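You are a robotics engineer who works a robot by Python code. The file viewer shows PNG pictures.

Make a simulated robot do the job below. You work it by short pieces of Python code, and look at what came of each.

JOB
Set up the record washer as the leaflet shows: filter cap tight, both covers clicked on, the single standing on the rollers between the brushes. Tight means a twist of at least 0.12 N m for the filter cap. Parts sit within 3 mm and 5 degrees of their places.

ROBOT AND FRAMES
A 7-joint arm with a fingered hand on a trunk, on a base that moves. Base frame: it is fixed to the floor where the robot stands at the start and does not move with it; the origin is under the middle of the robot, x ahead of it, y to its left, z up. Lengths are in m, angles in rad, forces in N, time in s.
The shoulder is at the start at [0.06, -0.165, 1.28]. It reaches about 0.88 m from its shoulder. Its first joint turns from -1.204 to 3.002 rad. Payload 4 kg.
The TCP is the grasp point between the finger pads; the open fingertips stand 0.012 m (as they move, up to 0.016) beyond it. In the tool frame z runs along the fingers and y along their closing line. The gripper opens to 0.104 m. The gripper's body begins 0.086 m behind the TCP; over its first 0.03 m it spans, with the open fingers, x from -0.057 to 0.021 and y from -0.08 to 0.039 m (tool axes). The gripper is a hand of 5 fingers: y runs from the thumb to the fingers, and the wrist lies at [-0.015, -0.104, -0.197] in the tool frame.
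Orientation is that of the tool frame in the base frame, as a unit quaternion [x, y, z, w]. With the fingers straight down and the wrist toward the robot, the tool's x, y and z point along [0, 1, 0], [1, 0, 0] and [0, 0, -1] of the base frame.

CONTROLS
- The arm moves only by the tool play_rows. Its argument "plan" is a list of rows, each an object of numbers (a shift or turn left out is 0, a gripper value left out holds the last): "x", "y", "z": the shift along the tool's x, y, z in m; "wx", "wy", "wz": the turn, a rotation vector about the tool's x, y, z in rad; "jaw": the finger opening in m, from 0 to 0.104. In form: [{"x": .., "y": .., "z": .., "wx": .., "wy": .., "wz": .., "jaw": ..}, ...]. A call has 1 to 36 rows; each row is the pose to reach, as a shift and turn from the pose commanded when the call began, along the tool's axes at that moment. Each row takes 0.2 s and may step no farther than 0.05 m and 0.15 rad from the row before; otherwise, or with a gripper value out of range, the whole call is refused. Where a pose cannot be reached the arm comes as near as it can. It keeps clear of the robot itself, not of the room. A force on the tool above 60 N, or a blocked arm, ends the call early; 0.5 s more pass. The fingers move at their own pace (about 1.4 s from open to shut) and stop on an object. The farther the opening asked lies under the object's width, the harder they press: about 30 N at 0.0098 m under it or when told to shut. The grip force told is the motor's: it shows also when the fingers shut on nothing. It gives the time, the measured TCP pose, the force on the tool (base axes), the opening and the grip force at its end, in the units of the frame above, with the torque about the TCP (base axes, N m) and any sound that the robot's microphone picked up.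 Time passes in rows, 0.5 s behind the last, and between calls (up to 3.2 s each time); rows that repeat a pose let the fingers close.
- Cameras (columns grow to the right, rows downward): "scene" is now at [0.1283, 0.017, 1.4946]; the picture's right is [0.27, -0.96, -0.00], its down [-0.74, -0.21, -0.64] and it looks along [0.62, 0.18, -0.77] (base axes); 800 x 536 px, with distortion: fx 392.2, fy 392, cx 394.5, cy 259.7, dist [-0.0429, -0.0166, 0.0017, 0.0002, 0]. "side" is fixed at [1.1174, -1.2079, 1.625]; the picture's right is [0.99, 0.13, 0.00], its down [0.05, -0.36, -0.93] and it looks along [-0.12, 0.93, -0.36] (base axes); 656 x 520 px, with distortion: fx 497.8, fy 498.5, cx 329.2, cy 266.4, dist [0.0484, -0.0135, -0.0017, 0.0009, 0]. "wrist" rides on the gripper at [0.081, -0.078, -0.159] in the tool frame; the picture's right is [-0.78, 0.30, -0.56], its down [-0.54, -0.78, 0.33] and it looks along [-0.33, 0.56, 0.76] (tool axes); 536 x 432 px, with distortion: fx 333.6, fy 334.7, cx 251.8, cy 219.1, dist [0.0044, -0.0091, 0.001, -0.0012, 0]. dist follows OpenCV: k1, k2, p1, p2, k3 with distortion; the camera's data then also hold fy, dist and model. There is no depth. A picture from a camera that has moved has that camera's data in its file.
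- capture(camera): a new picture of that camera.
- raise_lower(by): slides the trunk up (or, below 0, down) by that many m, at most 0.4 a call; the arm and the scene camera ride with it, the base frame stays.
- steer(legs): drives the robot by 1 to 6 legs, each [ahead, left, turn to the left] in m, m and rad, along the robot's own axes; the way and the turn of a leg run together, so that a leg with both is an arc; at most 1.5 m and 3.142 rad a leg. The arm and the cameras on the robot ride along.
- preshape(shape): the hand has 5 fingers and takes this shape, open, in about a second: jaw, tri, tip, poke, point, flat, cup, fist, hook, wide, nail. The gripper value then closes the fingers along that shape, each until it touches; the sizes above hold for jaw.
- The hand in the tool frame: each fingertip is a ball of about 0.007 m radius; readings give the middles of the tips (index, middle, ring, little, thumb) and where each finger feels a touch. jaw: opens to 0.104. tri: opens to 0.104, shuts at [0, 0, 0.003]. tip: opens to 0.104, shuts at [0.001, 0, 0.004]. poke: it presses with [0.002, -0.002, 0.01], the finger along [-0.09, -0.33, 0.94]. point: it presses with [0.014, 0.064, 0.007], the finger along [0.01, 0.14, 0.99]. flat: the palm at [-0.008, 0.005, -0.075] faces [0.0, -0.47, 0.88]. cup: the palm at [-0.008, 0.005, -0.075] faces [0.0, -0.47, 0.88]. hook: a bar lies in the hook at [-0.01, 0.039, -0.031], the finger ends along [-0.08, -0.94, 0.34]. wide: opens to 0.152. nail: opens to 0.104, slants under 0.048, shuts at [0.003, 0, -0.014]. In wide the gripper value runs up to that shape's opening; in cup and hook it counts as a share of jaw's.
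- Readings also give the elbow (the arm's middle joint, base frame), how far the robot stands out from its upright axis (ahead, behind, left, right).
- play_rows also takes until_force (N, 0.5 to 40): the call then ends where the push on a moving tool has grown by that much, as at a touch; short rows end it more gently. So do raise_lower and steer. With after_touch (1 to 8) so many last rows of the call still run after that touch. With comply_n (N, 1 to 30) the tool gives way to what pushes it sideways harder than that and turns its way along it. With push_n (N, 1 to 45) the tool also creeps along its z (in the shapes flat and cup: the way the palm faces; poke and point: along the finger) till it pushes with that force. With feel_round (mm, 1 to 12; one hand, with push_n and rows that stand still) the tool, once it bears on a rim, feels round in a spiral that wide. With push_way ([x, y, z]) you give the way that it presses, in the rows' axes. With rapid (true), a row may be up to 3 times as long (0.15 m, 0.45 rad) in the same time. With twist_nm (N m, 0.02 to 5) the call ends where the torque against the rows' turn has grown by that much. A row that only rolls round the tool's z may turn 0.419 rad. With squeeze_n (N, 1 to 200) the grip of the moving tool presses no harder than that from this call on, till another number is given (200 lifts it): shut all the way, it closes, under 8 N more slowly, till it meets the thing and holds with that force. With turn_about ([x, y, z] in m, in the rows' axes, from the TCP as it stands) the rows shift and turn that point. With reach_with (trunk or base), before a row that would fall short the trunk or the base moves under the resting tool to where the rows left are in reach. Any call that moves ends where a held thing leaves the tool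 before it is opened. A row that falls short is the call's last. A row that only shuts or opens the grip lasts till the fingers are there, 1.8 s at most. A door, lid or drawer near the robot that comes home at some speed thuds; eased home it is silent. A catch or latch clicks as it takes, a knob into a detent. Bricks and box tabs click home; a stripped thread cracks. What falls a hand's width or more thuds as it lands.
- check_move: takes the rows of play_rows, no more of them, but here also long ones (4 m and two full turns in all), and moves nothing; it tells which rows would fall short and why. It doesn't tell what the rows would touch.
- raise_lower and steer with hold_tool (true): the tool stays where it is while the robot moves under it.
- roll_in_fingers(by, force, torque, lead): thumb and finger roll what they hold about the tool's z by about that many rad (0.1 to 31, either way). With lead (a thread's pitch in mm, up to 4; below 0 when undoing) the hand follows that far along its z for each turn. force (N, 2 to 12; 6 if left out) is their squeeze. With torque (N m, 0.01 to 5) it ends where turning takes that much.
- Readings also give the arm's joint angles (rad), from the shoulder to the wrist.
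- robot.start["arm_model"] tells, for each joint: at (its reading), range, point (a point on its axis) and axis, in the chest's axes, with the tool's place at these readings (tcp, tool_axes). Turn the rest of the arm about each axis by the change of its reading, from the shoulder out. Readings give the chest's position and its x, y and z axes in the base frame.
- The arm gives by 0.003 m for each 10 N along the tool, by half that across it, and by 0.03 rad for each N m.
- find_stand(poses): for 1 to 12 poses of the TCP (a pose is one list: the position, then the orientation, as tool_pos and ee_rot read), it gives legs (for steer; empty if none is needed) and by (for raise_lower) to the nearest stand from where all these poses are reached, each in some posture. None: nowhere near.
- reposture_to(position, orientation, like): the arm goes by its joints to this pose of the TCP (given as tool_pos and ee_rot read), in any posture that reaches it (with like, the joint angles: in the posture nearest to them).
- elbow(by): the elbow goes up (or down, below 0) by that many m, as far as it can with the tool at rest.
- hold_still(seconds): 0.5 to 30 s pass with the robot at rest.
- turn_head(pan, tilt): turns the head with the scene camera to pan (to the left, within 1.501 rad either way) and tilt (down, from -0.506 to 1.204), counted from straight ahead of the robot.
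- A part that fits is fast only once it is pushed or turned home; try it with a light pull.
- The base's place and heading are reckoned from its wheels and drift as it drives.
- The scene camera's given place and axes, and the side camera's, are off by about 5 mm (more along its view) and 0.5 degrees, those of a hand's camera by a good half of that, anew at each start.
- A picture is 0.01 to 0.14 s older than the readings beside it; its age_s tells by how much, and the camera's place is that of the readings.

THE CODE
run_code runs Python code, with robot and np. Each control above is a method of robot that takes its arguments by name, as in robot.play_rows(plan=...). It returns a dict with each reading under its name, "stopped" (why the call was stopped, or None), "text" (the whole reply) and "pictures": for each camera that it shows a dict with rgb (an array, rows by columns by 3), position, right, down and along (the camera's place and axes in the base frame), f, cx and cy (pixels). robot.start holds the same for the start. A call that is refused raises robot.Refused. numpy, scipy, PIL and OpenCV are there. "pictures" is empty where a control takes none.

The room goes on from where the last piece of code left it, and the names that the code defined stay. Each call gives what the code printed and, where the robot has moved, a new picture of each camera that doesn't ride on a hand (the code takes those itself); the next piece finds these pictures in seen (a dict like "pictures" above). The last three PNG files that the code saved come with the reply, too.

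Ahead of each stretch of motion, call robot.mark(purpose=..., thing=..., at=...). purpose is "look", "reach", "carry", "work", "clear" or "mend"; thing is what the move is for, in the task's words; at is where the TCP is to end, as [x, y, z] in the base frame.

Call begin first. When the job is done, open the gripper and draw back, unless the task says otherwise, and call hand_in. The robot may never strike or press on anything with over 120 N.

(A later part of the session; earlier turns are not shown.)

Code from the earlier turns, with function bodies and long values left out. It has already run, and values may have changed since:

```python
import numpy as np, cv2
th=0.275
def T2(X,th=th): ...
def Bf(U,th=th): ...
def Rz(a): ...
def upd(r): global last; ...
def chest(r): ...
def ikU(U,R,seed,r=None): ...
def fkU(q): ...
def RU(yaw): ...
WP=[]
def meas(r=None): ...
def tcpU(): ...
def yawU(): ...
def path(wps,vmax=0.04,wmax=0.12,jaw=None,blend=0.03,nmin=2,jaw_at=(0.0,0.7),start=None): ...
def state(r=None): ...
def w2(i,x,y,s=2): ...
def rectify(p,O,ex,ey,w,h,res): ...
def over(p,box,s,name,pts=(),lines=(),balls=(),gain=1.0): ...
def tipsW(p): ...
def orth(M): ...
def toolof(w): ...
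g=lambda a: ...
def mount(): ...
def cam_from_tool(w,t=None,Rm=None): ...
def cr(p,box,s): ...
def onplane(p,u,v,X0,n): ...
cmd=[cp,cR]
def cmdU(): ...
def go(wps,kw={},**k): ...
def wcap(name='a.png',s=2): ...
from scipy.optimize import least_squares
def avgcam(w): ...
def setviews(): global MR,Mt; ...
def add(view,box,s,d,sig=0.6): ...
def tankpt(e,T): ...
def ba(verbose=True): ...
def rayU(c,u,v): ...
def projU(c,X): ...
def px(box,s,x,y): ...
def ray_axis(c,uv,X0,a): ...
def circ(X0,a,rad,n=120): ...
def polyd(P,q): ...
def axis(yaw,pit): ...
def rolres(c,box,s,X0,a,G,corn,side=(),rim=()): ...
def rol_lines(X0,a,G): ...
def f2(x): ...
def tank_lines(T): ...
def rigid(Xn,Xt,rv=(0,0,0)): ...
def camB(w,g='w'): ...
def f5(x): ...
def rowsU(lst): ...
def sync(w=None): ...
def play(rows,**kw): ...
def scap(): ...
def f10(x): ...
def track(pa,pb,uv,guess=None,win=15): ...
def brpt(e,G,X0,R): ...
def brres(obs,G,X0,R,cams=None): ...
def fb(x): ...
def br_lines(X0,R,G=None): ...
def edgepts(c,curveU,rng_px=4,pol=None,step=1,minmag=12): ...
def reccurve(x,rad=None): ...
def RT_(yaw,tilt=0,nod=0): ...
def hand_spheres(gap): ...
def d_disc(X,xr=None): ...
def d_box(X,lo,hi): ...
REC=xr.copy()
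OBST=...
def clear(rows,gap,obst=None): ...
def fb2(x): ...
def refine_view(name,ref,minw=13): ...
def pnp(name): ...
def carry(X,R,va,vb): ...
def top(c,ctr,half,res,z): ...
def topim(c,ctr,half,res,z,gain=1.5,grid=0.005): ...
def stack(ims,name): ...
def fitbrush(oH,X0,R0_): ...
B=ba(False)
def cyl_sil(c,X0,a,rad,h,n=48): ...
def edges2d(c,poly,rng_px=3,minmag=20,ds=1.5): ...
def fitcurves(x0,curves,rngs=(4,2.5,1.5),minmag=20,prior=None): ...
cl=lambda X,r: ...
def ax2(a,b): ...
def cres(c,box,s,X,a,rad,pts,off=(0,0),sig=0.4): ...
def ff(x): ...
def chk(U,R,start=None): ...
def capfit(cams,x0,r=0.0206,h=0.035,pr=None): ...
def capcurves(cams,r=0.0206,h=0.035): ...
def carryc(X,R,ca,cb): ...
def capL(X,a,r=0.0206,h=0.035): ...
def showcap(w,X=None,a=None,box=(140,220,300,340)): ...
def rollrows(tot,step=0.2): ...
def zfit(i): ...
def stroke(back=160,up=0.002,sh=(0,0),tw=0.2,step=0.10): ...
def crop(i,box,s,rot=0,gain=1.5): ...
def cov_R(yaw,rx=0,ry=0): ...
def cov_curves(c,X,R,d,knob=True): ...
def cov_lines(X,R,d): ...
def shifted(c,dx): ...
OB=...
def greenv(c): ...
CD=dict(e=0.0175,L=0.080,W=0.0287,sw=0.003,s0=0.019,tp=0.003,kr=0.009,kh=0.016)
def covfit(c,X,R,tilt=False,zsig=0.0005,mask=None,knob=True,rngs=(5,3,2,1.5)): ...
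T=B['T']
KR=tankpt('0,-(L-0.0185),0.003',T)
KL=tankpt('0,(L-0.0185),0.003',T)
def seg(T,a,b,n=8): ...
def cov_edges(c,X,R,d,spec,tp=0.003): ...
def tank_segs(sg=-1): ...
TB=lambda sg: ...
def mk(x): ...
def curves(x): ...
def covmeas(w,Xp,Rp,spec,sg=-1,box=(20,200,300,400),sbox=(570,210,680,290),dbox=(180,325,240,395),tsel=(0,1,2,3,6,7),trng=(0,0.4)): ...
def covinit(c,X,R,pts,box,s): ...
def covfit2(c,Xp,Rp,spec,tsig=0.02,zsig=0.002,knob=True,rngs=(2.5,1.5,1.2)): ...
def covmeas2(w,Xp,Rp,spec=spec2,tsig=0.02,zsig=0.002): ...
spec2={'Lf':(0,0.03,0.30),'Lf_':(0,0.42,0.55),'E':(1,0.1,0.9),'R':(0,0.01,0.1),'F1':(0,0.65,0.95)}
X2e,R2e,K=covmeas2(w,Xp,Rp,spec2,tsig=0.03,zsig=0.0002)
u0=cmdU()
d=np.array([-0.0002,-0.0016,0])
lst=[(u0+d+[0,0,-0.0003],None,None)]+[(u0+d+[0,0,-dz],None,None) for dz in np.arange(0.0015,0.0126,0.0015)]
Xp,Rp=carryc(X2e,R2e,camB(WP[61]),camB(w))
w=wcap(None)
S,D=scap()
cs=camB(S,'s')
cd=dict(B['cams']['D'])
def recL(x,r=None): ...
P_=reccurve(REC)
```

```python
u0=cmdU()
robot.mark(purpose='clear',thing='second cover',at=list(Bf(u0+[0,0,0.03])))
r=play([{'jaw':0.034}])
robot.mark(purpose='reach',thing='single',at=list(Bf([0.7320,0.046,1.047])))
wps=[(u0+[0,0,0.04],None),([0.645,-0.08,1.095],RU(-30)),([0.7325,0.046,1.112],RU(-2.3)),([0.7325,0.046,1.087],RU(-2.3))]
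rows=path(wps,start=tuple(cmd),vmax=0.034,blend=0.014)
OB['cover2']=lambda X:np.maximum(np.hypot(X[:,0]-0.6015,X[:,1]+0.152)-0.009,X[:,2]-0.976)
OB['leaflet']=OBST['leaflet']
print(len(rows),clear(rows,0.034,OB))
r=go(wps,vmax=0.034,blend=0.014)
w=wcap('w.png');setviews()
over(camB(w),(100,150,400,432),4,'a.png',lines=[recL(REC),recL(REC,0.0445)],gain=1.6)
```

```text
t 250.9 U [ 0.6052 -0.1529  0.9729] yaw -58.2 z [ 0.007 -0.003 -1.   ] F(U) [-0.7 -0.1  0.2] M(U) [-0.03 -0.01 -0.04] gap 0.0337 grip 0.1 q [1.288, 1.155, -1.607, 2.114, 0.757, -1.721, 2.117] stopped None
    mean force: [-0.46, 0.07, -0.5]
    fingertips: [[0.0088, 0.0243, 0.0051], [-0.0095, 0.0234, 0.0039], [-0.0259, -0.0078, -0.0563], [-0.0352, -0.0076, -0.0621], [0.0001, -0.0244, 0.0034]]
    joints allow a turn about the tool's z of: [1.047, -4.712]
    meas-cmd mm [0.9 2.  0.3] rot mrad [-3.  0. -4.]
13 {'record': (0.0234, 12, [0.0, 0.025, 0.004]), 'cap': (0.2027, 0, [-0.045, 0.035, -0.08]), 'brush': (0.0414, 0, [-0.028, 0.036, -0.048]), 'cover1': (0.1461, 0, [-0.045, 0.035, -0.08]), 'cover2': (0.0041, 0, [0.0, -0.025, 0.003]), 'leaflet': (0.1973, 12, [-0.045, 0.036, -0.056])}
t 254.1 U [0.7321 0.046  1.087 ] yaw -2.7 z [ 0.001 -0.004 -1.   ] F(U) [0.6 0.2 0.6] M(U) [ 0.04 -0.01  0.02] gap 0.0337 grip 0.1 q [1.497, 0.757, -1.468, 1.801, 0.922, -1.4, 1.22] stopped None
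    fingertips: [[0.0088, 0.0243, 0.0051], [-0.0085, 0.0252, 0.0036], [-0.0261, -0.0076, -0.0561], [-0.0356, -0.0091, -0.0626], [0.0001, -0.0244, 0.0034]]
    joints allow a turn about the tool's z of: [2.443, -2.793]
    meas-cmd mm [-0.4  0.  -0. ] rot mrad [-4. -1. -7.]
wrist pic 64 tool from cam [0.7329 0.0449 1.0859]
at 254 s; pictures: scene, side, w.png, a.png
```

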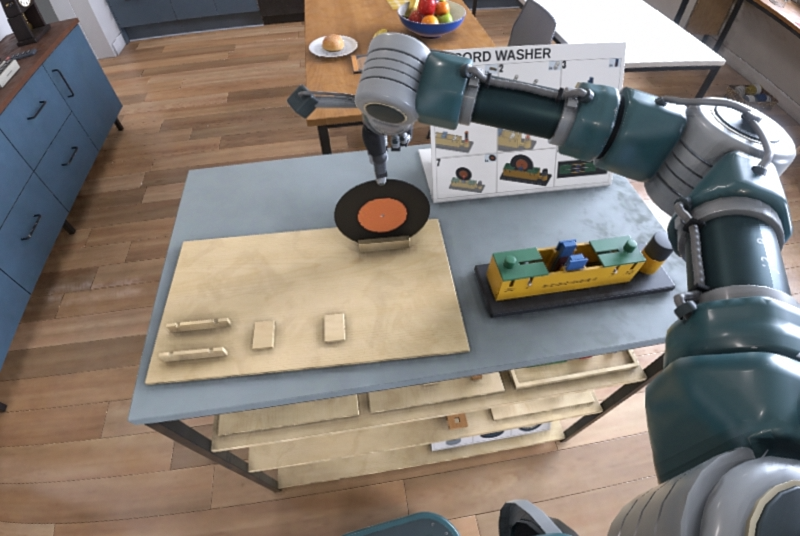

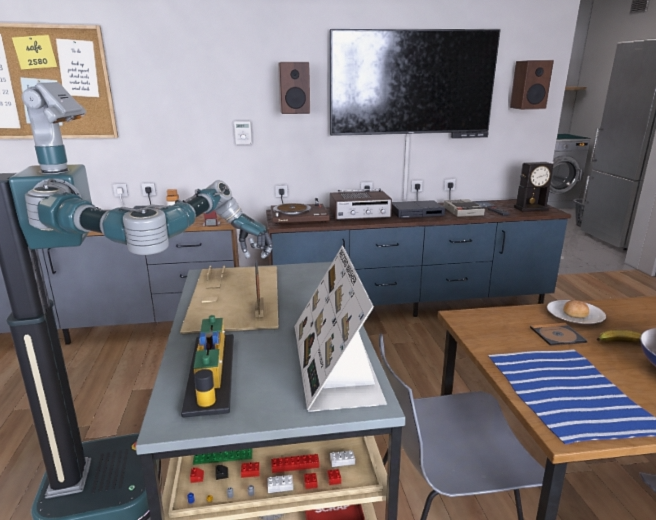

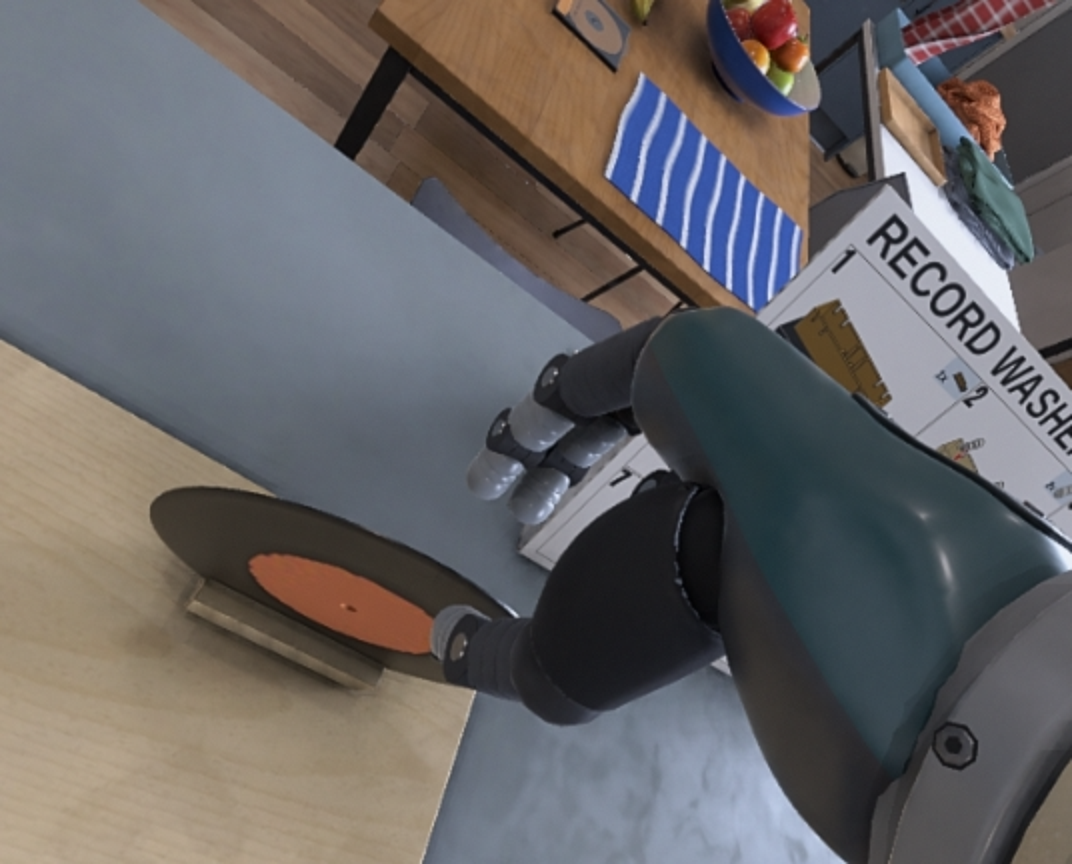

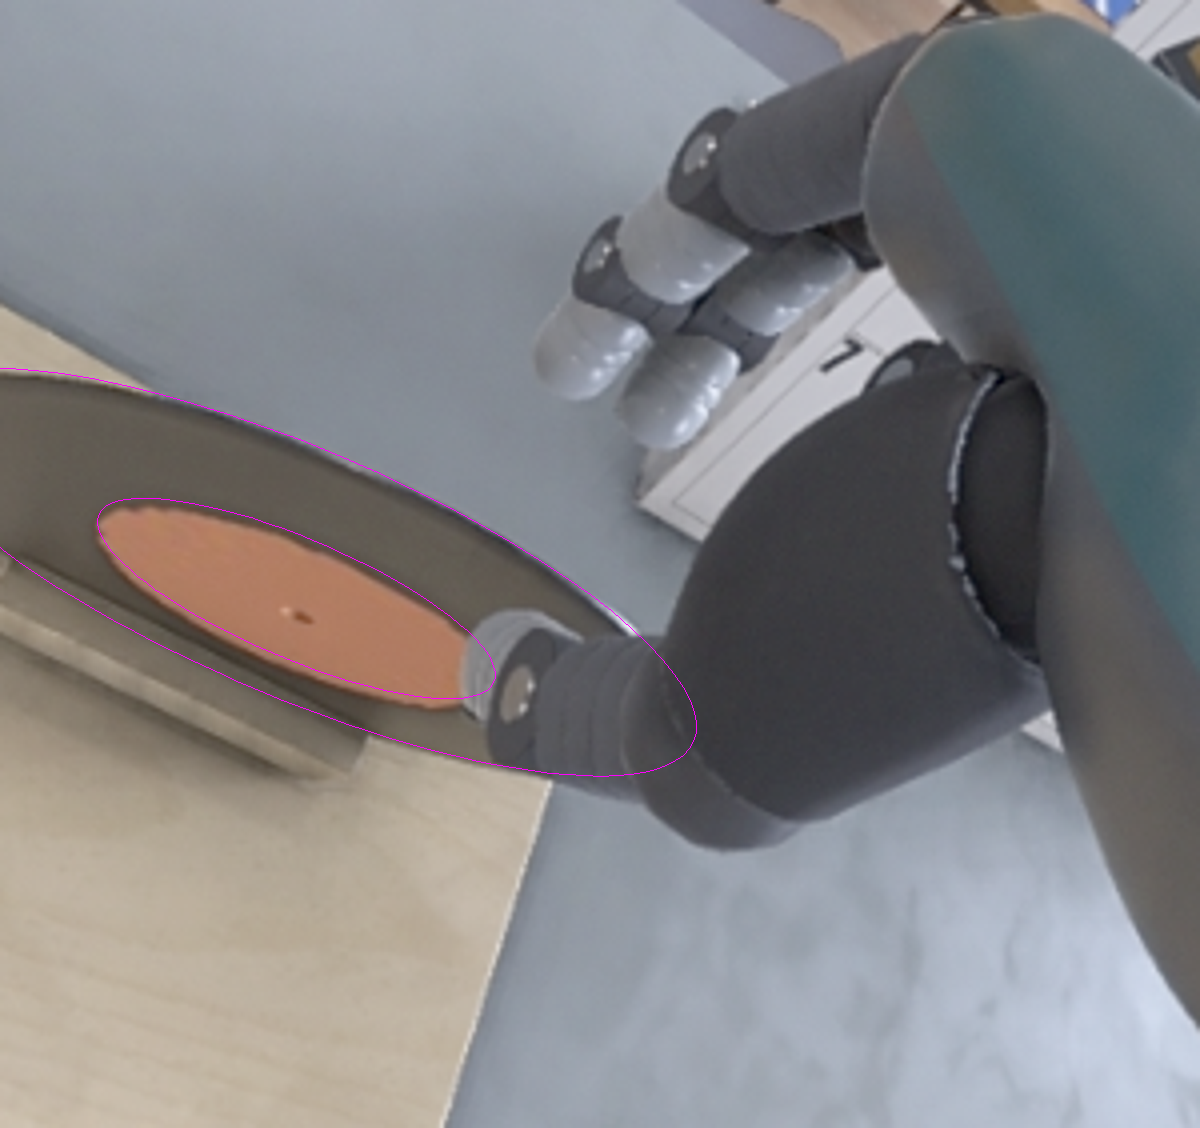

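```python
RT=0.002;RR=0.0873;RLB=0.0445
def recsil(c,x):
    a=axis(x[3]/0.1,x[4]/0.1);return cyl_sil(c,x[:3]-a*RT/2,a,RR,RT,n=120)
def reclab(c,x,rl=None):
    a=axis(x[3]/0.1,x[4]/0.1);sg=np.sign(a@(T2(c['position'])-x[:3]));return projU(c,circ(x[:3]+sg*a*RT/2,a,rl or RLB,90))
def handmask(uv): # wrist picture region covered by the hand
    return (uv[:,0]>205)&(uv[:,1]>280)|(uv[:,0]>225)
def split(c,P_,keep):
    out=[];cur=[]
    for p,k in zip(P_,keep):
        if k: cur.append(p)
        else:
            if len(cur)>2: out.append((c,np.array(cur)))
            cur=[]
    if len(cur)>2: out.append((c,np.array(cur)))
    return out
def fitE(x0,curves,keepf,rngs=(3,2,1.2),minmag=14,prior=None):
    x=np.array(x0,float)
    for rp in rngs:
        E=[]
        for j,(c,P_) in enumerate(curves(x)):
            q=np.array(edges2d(c,P_,rp,minmag)).reshape(-1,2);E.append(q[keepf(j,q)] if len(q) else q)
        def f_(x):
            o=[polyd(P_,q) for (c,P_),qs in zip(curves(x),E) for q in qs]
            return np.r_[o,prior(x)] if prior else np.array(o)
        s=least_squares(f_,x,x_scale=0.001,loss='cauchy',f_scale=0.6,max_nfev=15);x=s.x
    print('n',[len(e) for e in E],'med',np.median(np.abs(s.fun)).round(2));return x
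S,D=scap();cs=camB(S,'s');c64=camB(WP[64]);c50=camB(WP[50])
x0=np.r_[0.7335,0.046,0.9756,-0.004,0.002,RLB,0,0,0,0,0,0]
def curves(x):
    a=shifted(c50,x[6:9]);b=shifted(cs,x[9:12])
    return [(c64,recsil(c64,x)),(c64,reclab(c64,x,x[5])),(b,recsil(b,x)),(b,reclab(b,x,x[5])),(a,recsil(a,x)),(a,reclab(a,x,x[5]))]
def keepf(j,q):
    if j==0: return ~((q[:,0]>212)&(q[:,1]>300))&~((q[:,1]>282)&(q[:,0]>90)&(q[:,0]<195)&(q[:,1]>282+(q[:,0]-105)*0.35))
    if j==1: return q[:,0]<210
    if j==2: return (q[:,1]<233)&(abs(q[:,0]-381)>9)
    if j==4: return (q[:,0]<168)|(q[:,0]>280)
    return np.ones(len(q),bool)
xr=fitE(x0,curves,keepf,prior=lambda x:np.repeat(x[6:]/0.001/2,16))
print(xr[:3],np.degrees(xr[3:5]/0.1),xr[5],xr[6:])
RLB=xr[5]
def rL(x): 
    a=axis(x[3]/0.1,x[4]/0.1);return [circ(x[:3]+s*a*RT/2,a,RR)@Rz(th).T for s in(-1,1)]+[circ(x[:3]-a*RT/2,a,RLB)@Rz(th).T]
over(c64,(60,220,290,360),6,'a.png',lines=rL(xr),gain=1.6)
cd=dict(B['cams']['D']);cd['rgb']=D['rgb']
tips=[last['tool_pos']+meas()[1]@np.array(t) for t in last['fingertips']]
over(cd,(225,225,285,325),10,'c.png',lines=rL(xr)[:1],balls=[(tips[i],0.0065) for i in(0,1,4)],gain=1.6)
a=axis(xr[3]/0.1,xr[4]/0.1);zg=1.043;print('mid-plane u at grip',xr[0]-a[2]/a[0]*(zg-xr[2]))
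```

```text
n [154, 130, 107, 88, 127, 129] med 0.19
[0.7343 0.0444 0.9742] [-2.1273  1.4433] 0.0449707962070228 [-0.0008 -0.0002 -0.     -0.0005 -0.0012 -0.0001]
mid-plane u at grip 0.7326046760641166
at 254 s; pictures: a.png, c.png
```

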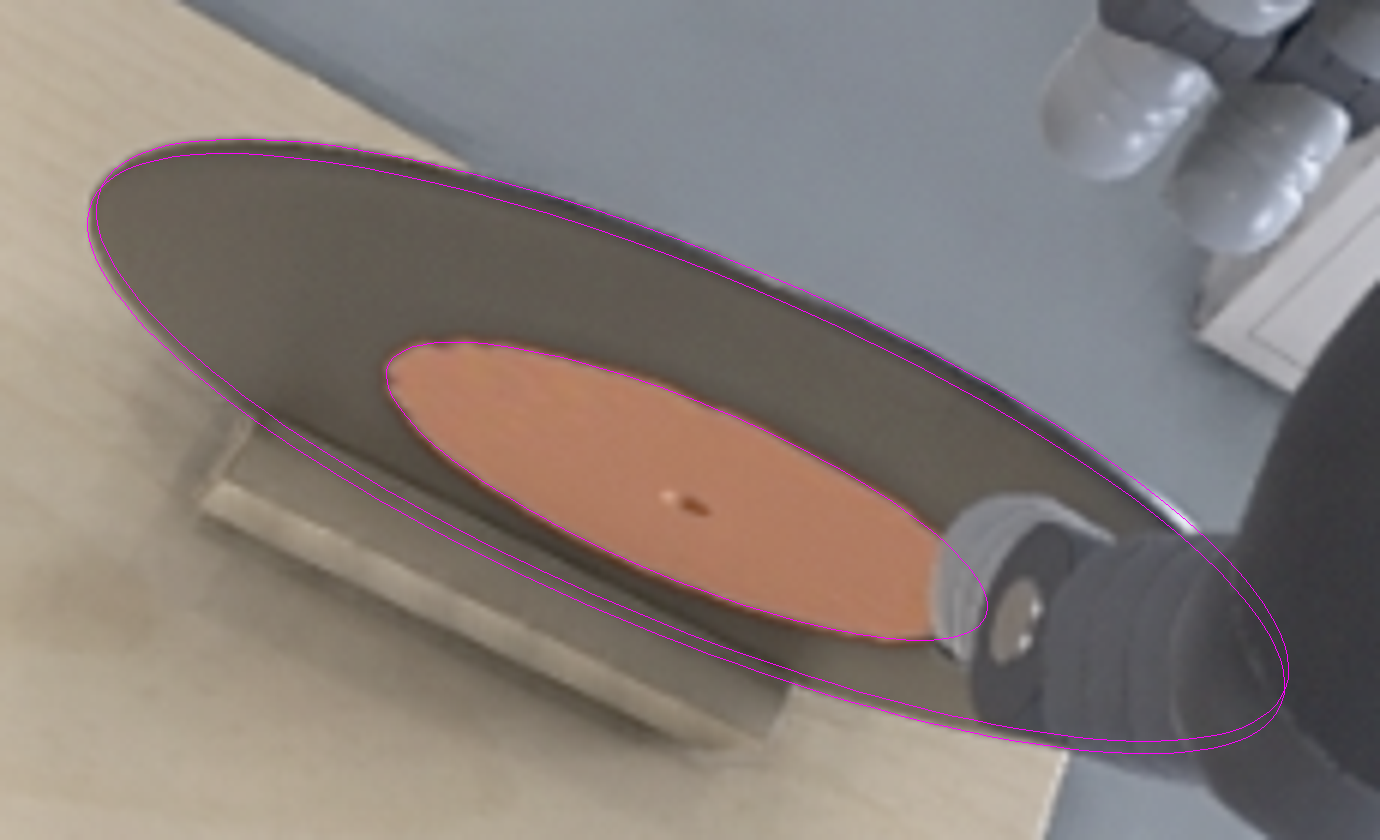

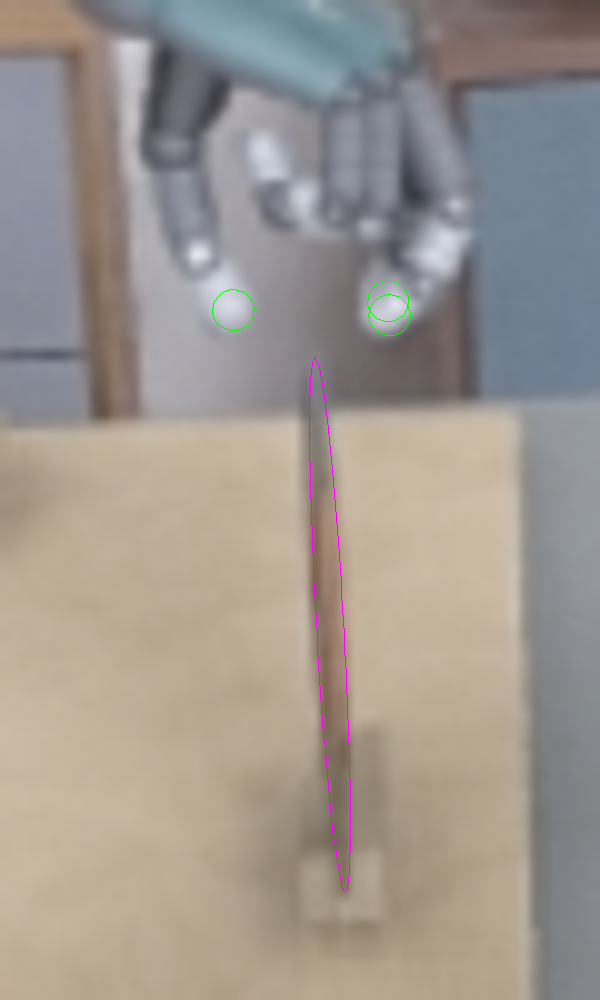

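```python
off=(T2(toolof(WP[64])[0])+tcpU())/2-cmdU();print(off)
tgt=np.array([0.7336,0.0444,1.0455])-off
r=go([(tgt,RU(-1.8))],vmax=0.016,jaw=0.014,jaw_at=(0.3,0.7))
w=wcap(None);setviews();c65=camB(w)
tips=[last['tool_pos']+meas()[1]@np.array(t) for t in last['fingertips']]
over(c65,(40,190,310,370),5,'a.png',lines=rL(xr),balls=[(tips[i],0.0065) for i in(0,1,4)],gain=1.6)
S,D=scap();cd=dict(B['cams']['D']);cd['rgb']=D['rgb']
over(cd,(225,235,285,325),10,'c.png',lines=rL(xr)[:1],balls=[(tips[i],0.0065) for i in(0,1,4)],gain=1.6)
```

```text
[-0.     -0.0005 -0.0006]
t 255.5 U [0.7344 0.0449 1.0467] yaw -2.1 z [ 0.002 -0.003 -1.   ] F(U) [ 0.2  1.1 -0.1] M(U) [ 0.01  0.01 -0.01] gap 0.014 grip 0.0 q [1.449, 0.761, -1.518, 1.789, 0.862, -1.323, 1.246] stopped None
    fingertips: [[0.0075, 0.0121, 0.0023], [-0.0094, 0.0132, 0.0033], [-0.0261, -0.0076, -0.0561], [-0.0356, -0.0091, -0.0626], [0.0003, -0.011, 0.001]]
    joints allow a turn about the tool's z of: [2.443, -3.316]
    meas-cmd mm [ 0.8 -0.1  0.6] rot mrad [-3. -2. -5.]
wrist pic 65 tool from cam [0.7341 0.0456 1.046 ]
at 255 s; pictures: scene, side, a.png, c.png
```

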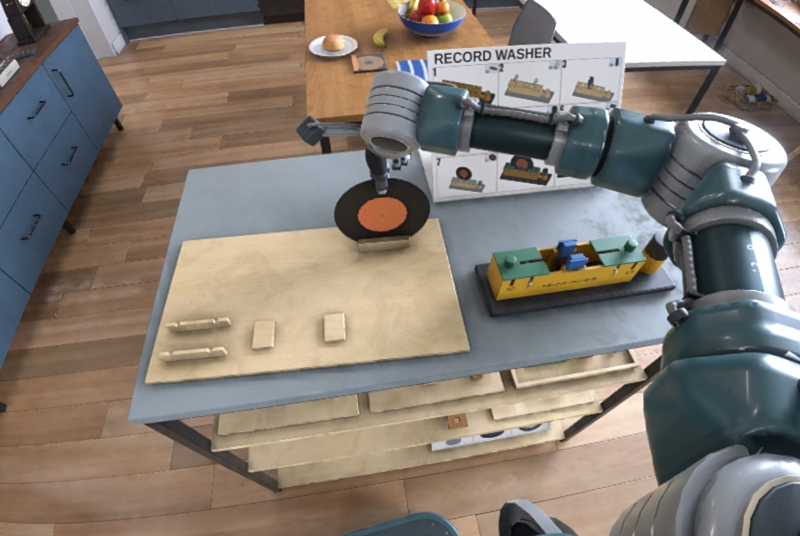

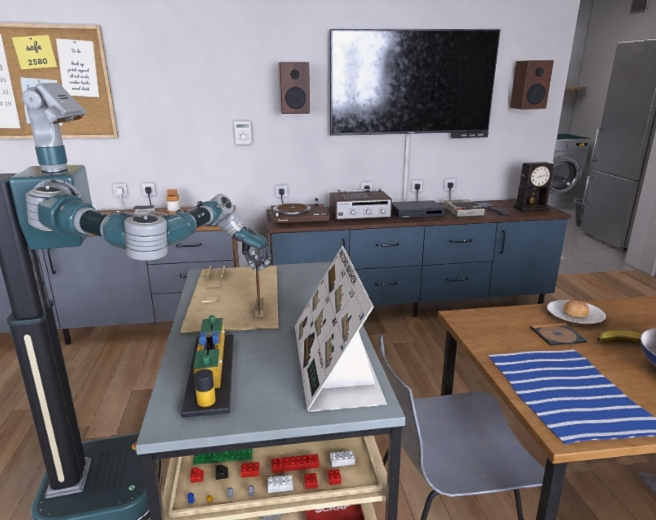

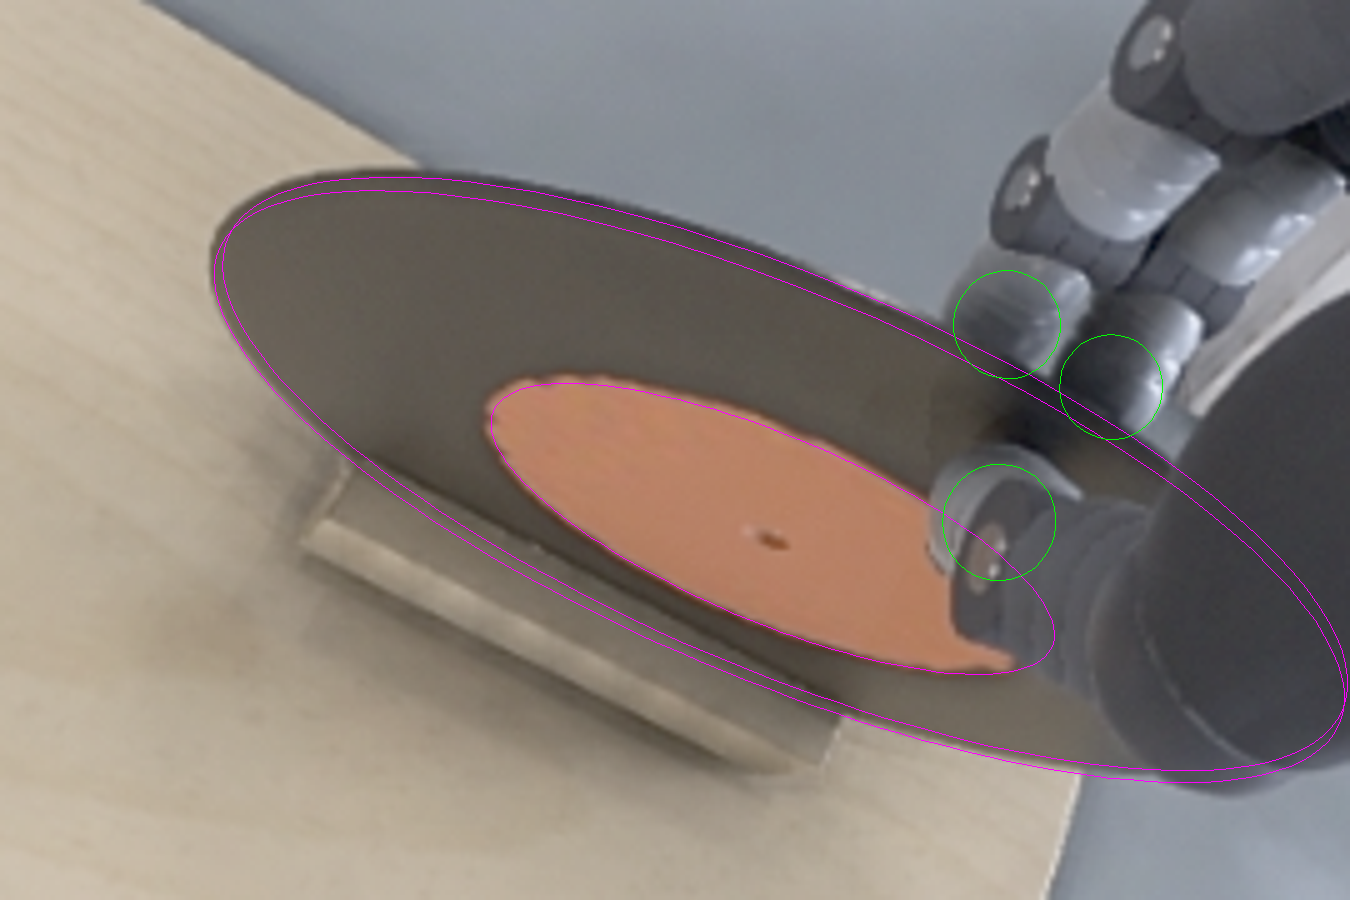

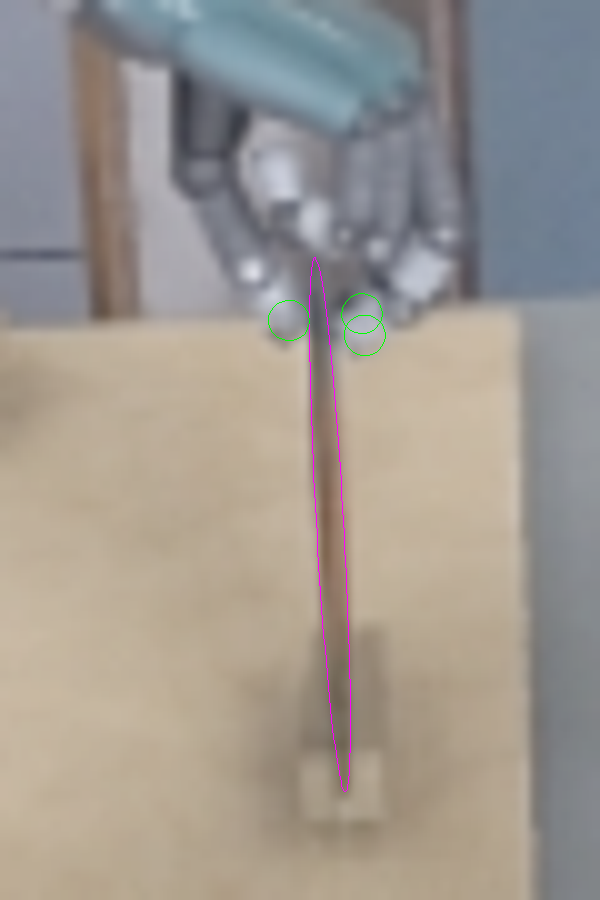

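```python
r=play([{'jaw':0.0},{'jaw':0.0},{'jaw':0.0}],squeeze_n=10)
w=wcap(None);setviews();c66=camB(w)
def recfit(c,x0,keep=None,zs=0.001):
    def curves(x): return [(c,recsil(c,x)),(c,reclab(c,x))]
    def keepf(j,q):
        k=~((q[:,0]>222)&(q[:,1]>235))
        if j==0 and keep is not None: k&=keep(q)
        return k
    x=fitE(x0[:5],curves,keepf,rngs=(4,2,1.2),prior=lambda x:np.repeat((x[2]-x0[2])/zs/3,25))
    print('record',x[:3],'yaw,pitch',np.degrees(x[3:5]/0.1).round(2));return x
x66=recfit(c66,xr,keep=lambda q:~((q[:,1]>270)&(q[:,0]>100)&(q[:,0]<212)&(q[:,1]>270+(q[:,0]-105)*0.35)))
over(c66,(40,190,310,370),5,'a.png',lines=rL(x66),gain=1.6)
```

```text
t 257.0 U [0.7348 0.045  1.0468] yaw -2.1 z [ 0.005 -0.004 -1.   ] F(U) [ 0.2 -0.2  0.1] M(U) [ 0.03 -0.02 -0.01] gap 0.0 grip 10.5 q [1.449, 0.761, -1.518, 1.789, 0.862, -1.323, 1.246] stopped None
    mean force: [-0.03, 0.09, 0.16]
    fingertips: [[0.0092, 0.0044, 0.0037], [-0.0091, 0.006, 0.0031], [-0.0245, -0.0073, -0.0612], [-0.0353, -0.0088, -0.0664], [-0.0005, -0.0068, 0.002]]
    touch: [[0.0095, 0.0006, 0.0034], [-0.0087, 0.0011, 0.0031], -, -, [0.0, -0.0006, 0.0021]]
    joints allow a turn about the tool's z of: [2.443, -3.316]
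    meas-cmd mm [1.2 0.1 0.7] rot mrad [-4. -5. -5.]
wrist pic 66 tool from cam [0.7346 0.0458 1.0462]
n [123, 127] med 0.13
record [0.736  0.0446 0.9743] yaw,pitch [-1.68  0.71]
at 257 s; pictures: scene, side, a.png
```

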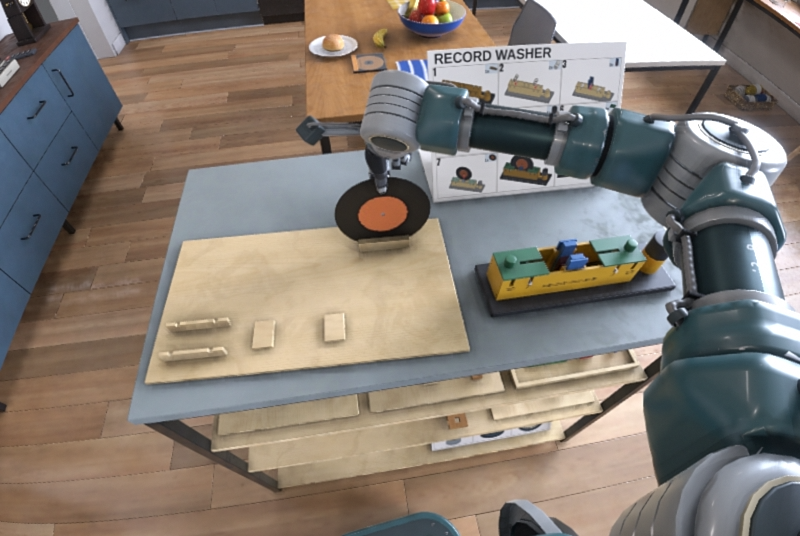

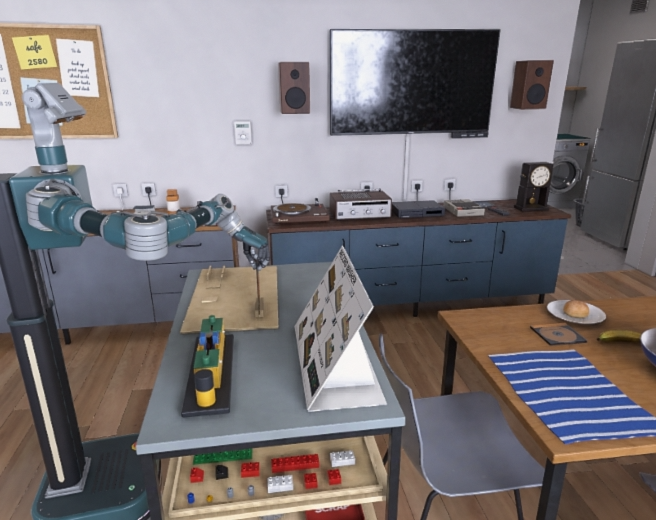

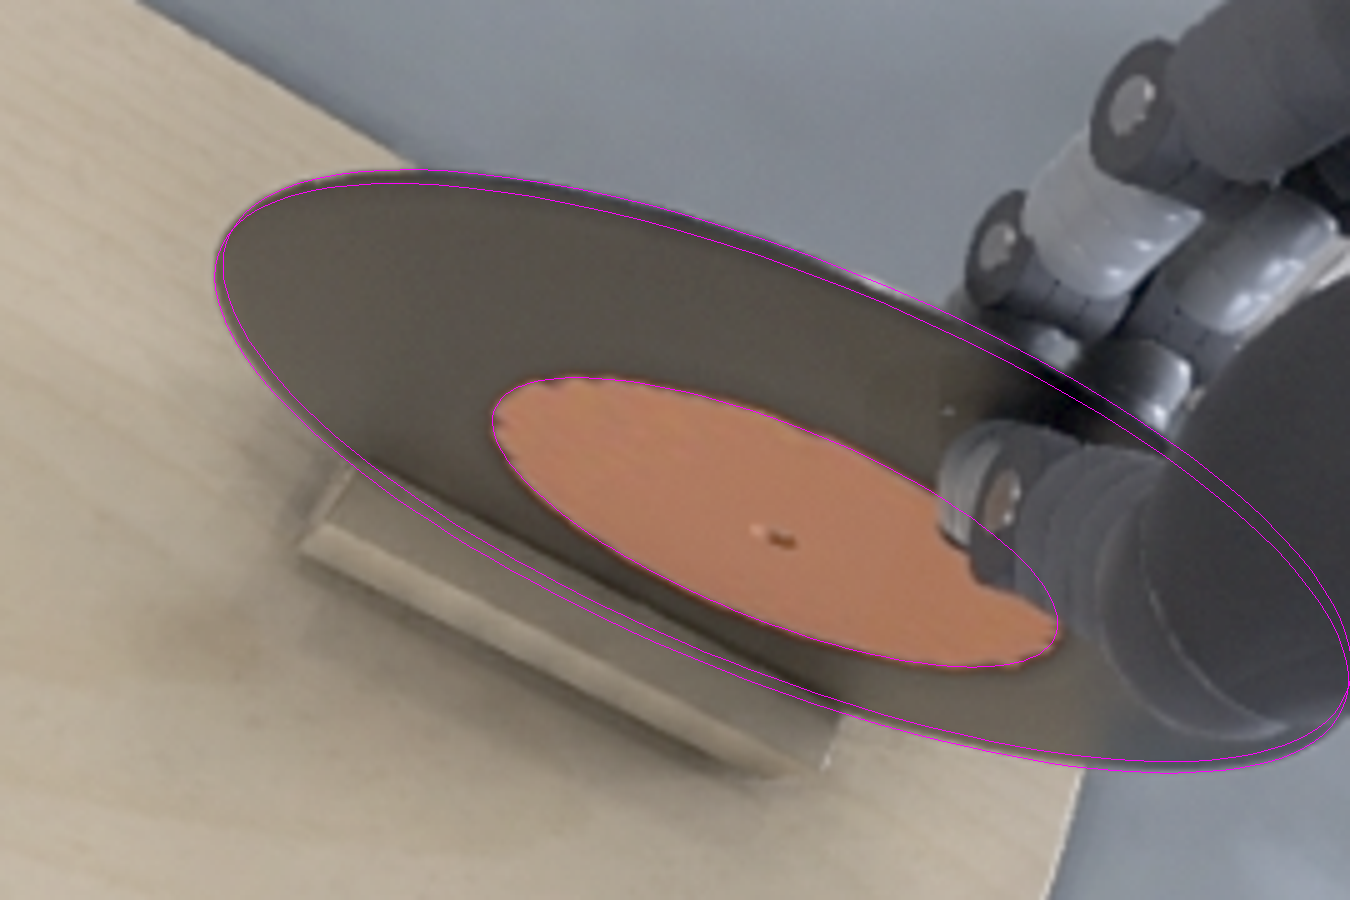

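```python
RC=tankpt('0,0,0',T);RC[2]=0.9928;print(RC)
robot.mark(purpose='carry',thing='single',at=list(Bf(RC+[0,0,0.0722])))
u0=cmdU()
Ut,Rt=rigid(x66[:3],[RC[0]+0.0015,RC[1],0.988+RR],(0,0,1.95));print(Ut)
wps=[(u0+[0,0,0.04],None),([0.715,0.02,1.14],None),([0.62,-0.22,1.175],Rt),(Ut+[0,0,0.018],Rt),(Ut,Rt)]
rows=path(wps,start=tuple(cmd),vmax=0.026,blend=0.014)
# clearance of the disc itself to the washer
for l in rows:
    p=T2(cmd[0]+cmd[1]@np.array([l[k] for k in 'xyz']));print(p.round(3),'bottom',round(p[2]-0.1595,3),end=' | ')
r=go(wps,vmax=0.026,blend=0.014)
w=wcap('w.png');setviews();c67=camB(w)
def reccarry(x,ca,cb):
    X,a=carryc(x[:3],axis(x[3]/0.1,x[4]/0.1),ca,cb);return np.r_[X,0.1*np.arctan2(a[1],a[0]),0.1*np.arcsin(a[2])]
xp=reccarry(x66,c66,c67);print(xp)
over(c67,(40,190,310,370),5,'a.png',lines=rL(xp),gain=1.6)
```

```text
[ 0.6015 -0.2628  0.9928]
[ 0.6006 -0.2625  1.147 ]
[0.734 0.045 1.052] bottom 0.893 | [0.734 0.045 1.071] bottom 0.911 | [0.73  0.041 1.095] bottom 0.935 | [0.723 0.031 1.116] bottom 0.957 | [0.715 0.019 1.137] bottom 0.977 | [ 0.706 -0.002  1.143] bottom 0.984 | [ 0.697 -0.025  1.147] bottom 0.987 | [ 0.688 -0.048  1.15 ] bottom 0.99 | [ 0.679 -0.071  1.153] bottom 0.994 | [ 0.67  -0.094  1.157] bottom 0.997 | [ 0.661 -0.117  1.16 ] bottom 1.0 | [ 0.652 -0.139  1.163] bottom 1.004 | [ 0.643 -0.162  1.167] bottom 1.007 | [ 0.634 -0.185  1.17 ] bottom 1.01 | [ 0.625 -0.208  1.173] bottom 1.014 | [ 0.615 -0.231  1.172] bottom 1.013 | [ 0.605 -0.253  1.167] bottom 1.008 | [ 0.601 -0.262  1.153] bottom 0.994 | [ 0.601 -0.262  1.147] bottom 0.988 | t 261.3 U [ 0.6012 -0.2611  1.1489] yaw -0.1 z [ 0.     0.003 -1.   ] F(U) [-0.1 -0.9 -1.6] M(U) [ 0.01 -0.    0.02] gap 0.0 grip 9.6 q [1.541, 1.693, -1.323, 2.033, 1.381, -1.183, 0.485] stopped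 None
    fingertips: [[0.0092, 0.0044, 0.0037], [-0.0091, 0.006, 0.0031], [-0.025, -0.0041, -0.0651], [-0.0371, -0.006, -0.0711], [-0.0005, -0.0068, 0.002]]
    touch: [[0.0084, -0.0004, 0.0032], [-0.0088, 0.0012, 0.0027], -, -, [0.0006, -0.0012, 0.0033]]
    joints allow a turn about the tool's z of: [2.618, -3.316]
    meas-cmd mm [0.6 1.4 1.9] rot mrad [ 3. -0. -4.]
wrist pic 67 tool from cam [ 0.602  -0.2626  1.1469]
[ 0.6026 -0.2622  1.0757  0.0006  0.0009]
at 261 s; pictures: scene, side, w.png, a.png
```

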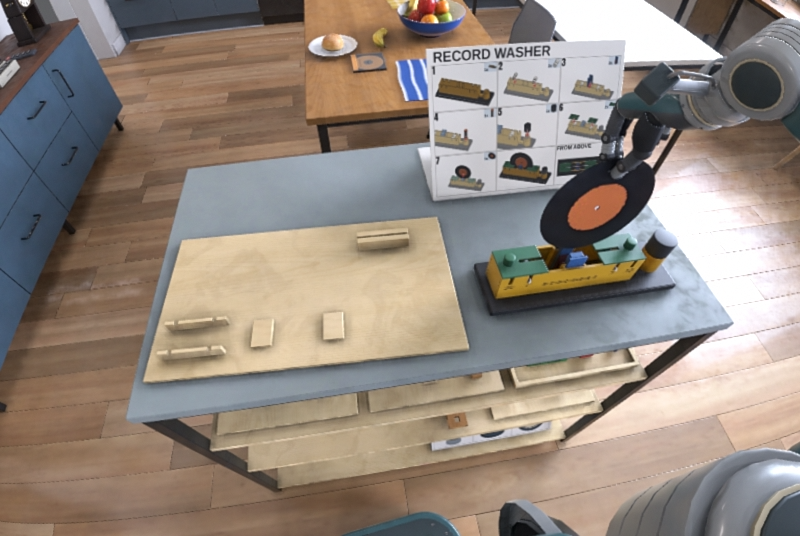

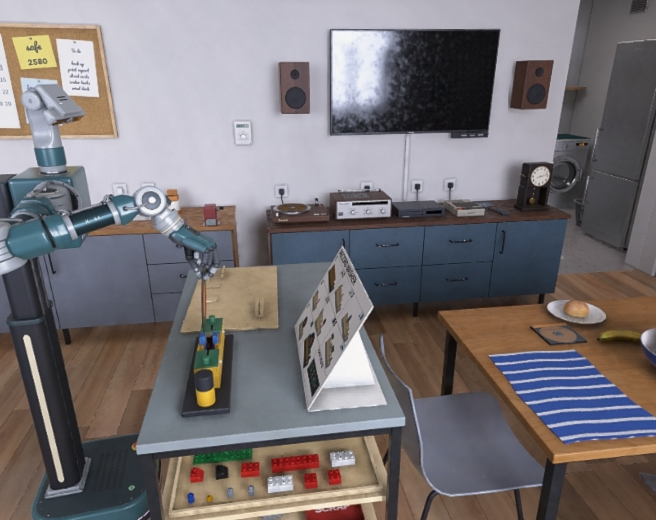

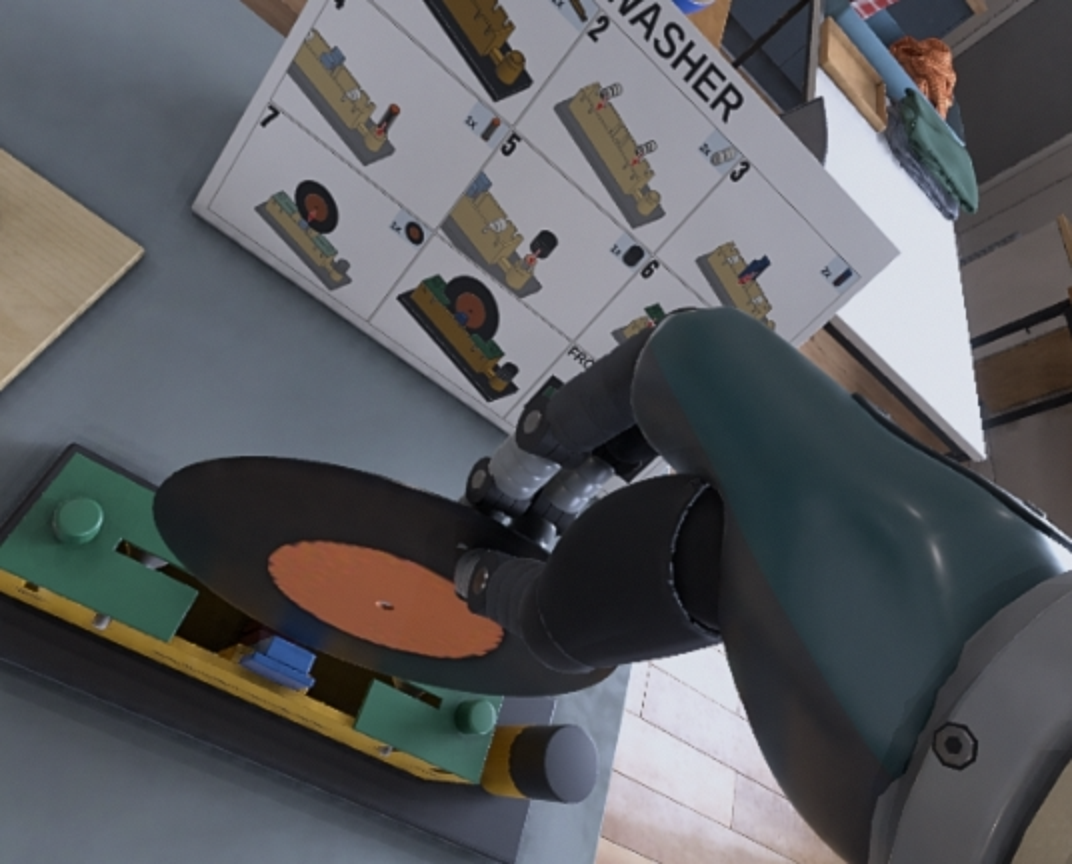

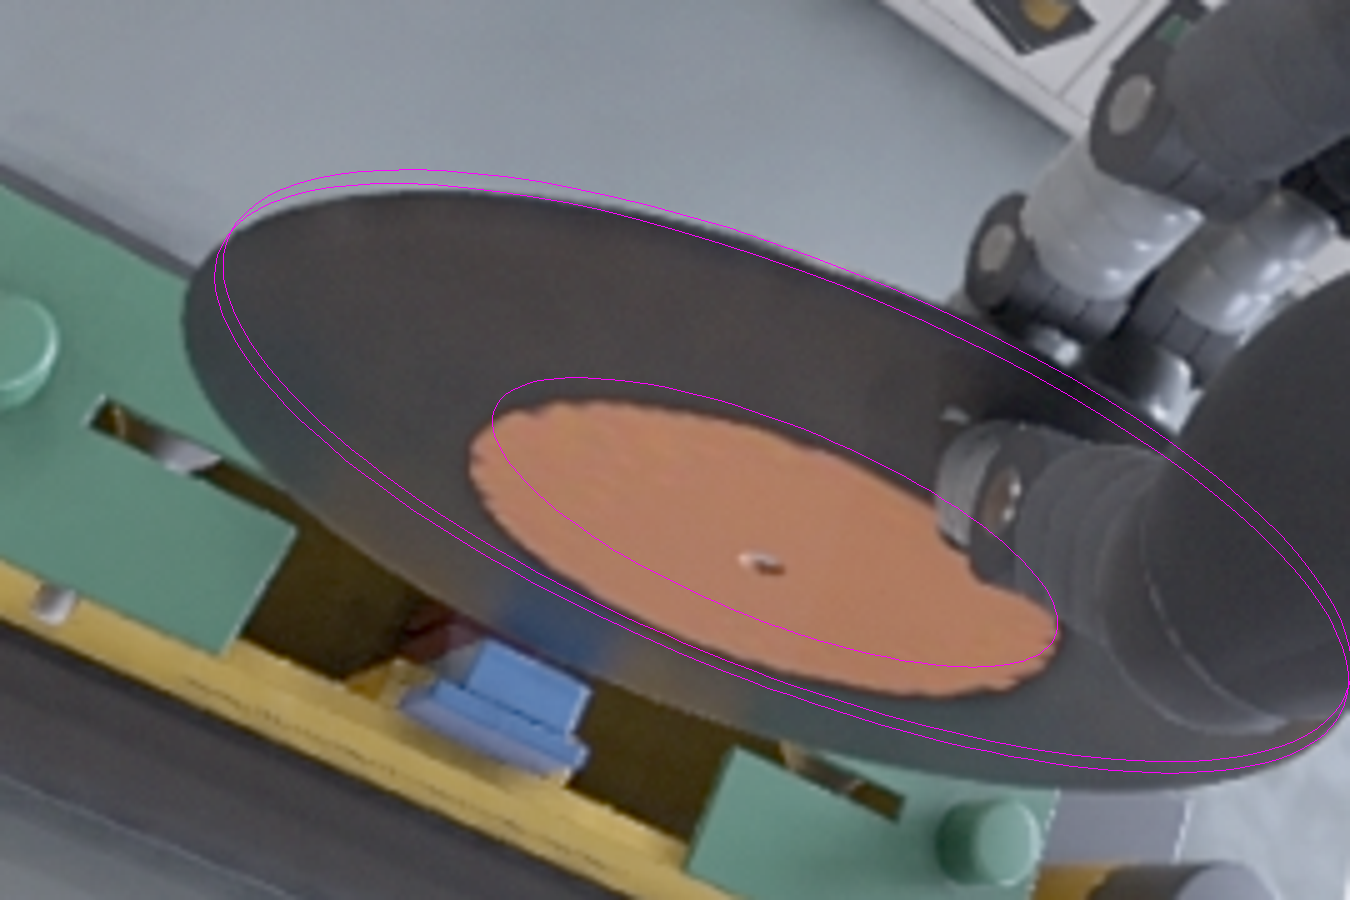

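```python
x0=xp.copy();x0[4]=0.1*np.radians(-3.8);x0[0]-=0.0052
def recjoint(w,x0,keepw=None,rngs=(5,3,2,1.2),zs=0.001,sbox=(530,140,670,290),dbox=(175,255,235,400),wbox=(20,200,320,380),slim=None):
    c=camB(w);S,D=scap();cs=camB(S,'s');cd=dict(B['cams']['D']);cd['rgb']=D['rgb']
    def curves(x):
        b=shifted(cs,x[5:8]);return [(c,recsil(c,x)),(c,reclab(c,x)),(b,reclab(b,x))]
    def keepf(j,q):
        if j<2:
            k=~((q[:,0]>222)&(q[:,1]>235)&(q[:,1]<342-(j==1)*28))
            if keepw is not None: k&=keepw(j,q)
            return k
        return np.ones(len(q),bool) if slim is None else slim(q)
    x=fitE(np.r_[x0[:5],0,0,0],curves,keepf,rngs=rngs,prior=lambda x:np.r_[np.repeat((x[2]-x0[2])/zs/3,25),np.repeat(x[5:8]/0.001/2,16)])
    a=axis(x[3]/0.1,x[4]/0.1);ub=x[0]+np.tan(x[4]/0.1)*RR
    print('record',x[:3],'yaw,pitch',np.degrees(x[3:5]/0.1).round(2),'u foot',ub.round(4),'scene shift',x[5:8])
    CL=cov_lines(KR+[0,0,0.0005],Rz(T['yaw']),CD)[:1]+cov_lines(KL+[0,0,0.0005],Rz(T['yaw']+np.pi),CD)[:1]
    over(c,wbox,1400/(wbox[2]-wbox[0]),'a.png',lines=rL(x)+CL,gain=1.7)
    over(cs,sbox,7,'b.png',lines=rL(x)+CL,gain=1.5)
    over(cd,dbox,8,'c.png',lines=rL(x)[:1]+CL,gain=1.6)
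    return x[:5]
x67=recjoint(WP[67],x0)
```

```text
n [247, 157, 109] med 0.17
record [ 0.5979 -0.2619  1.076 ] yaw,pitch [ 1.7 -3.3] u foot 0.5929 scene shift [0.0004 0.0004 0.    ]
at 261 s; pictures: a.png, b.png, c.png
```

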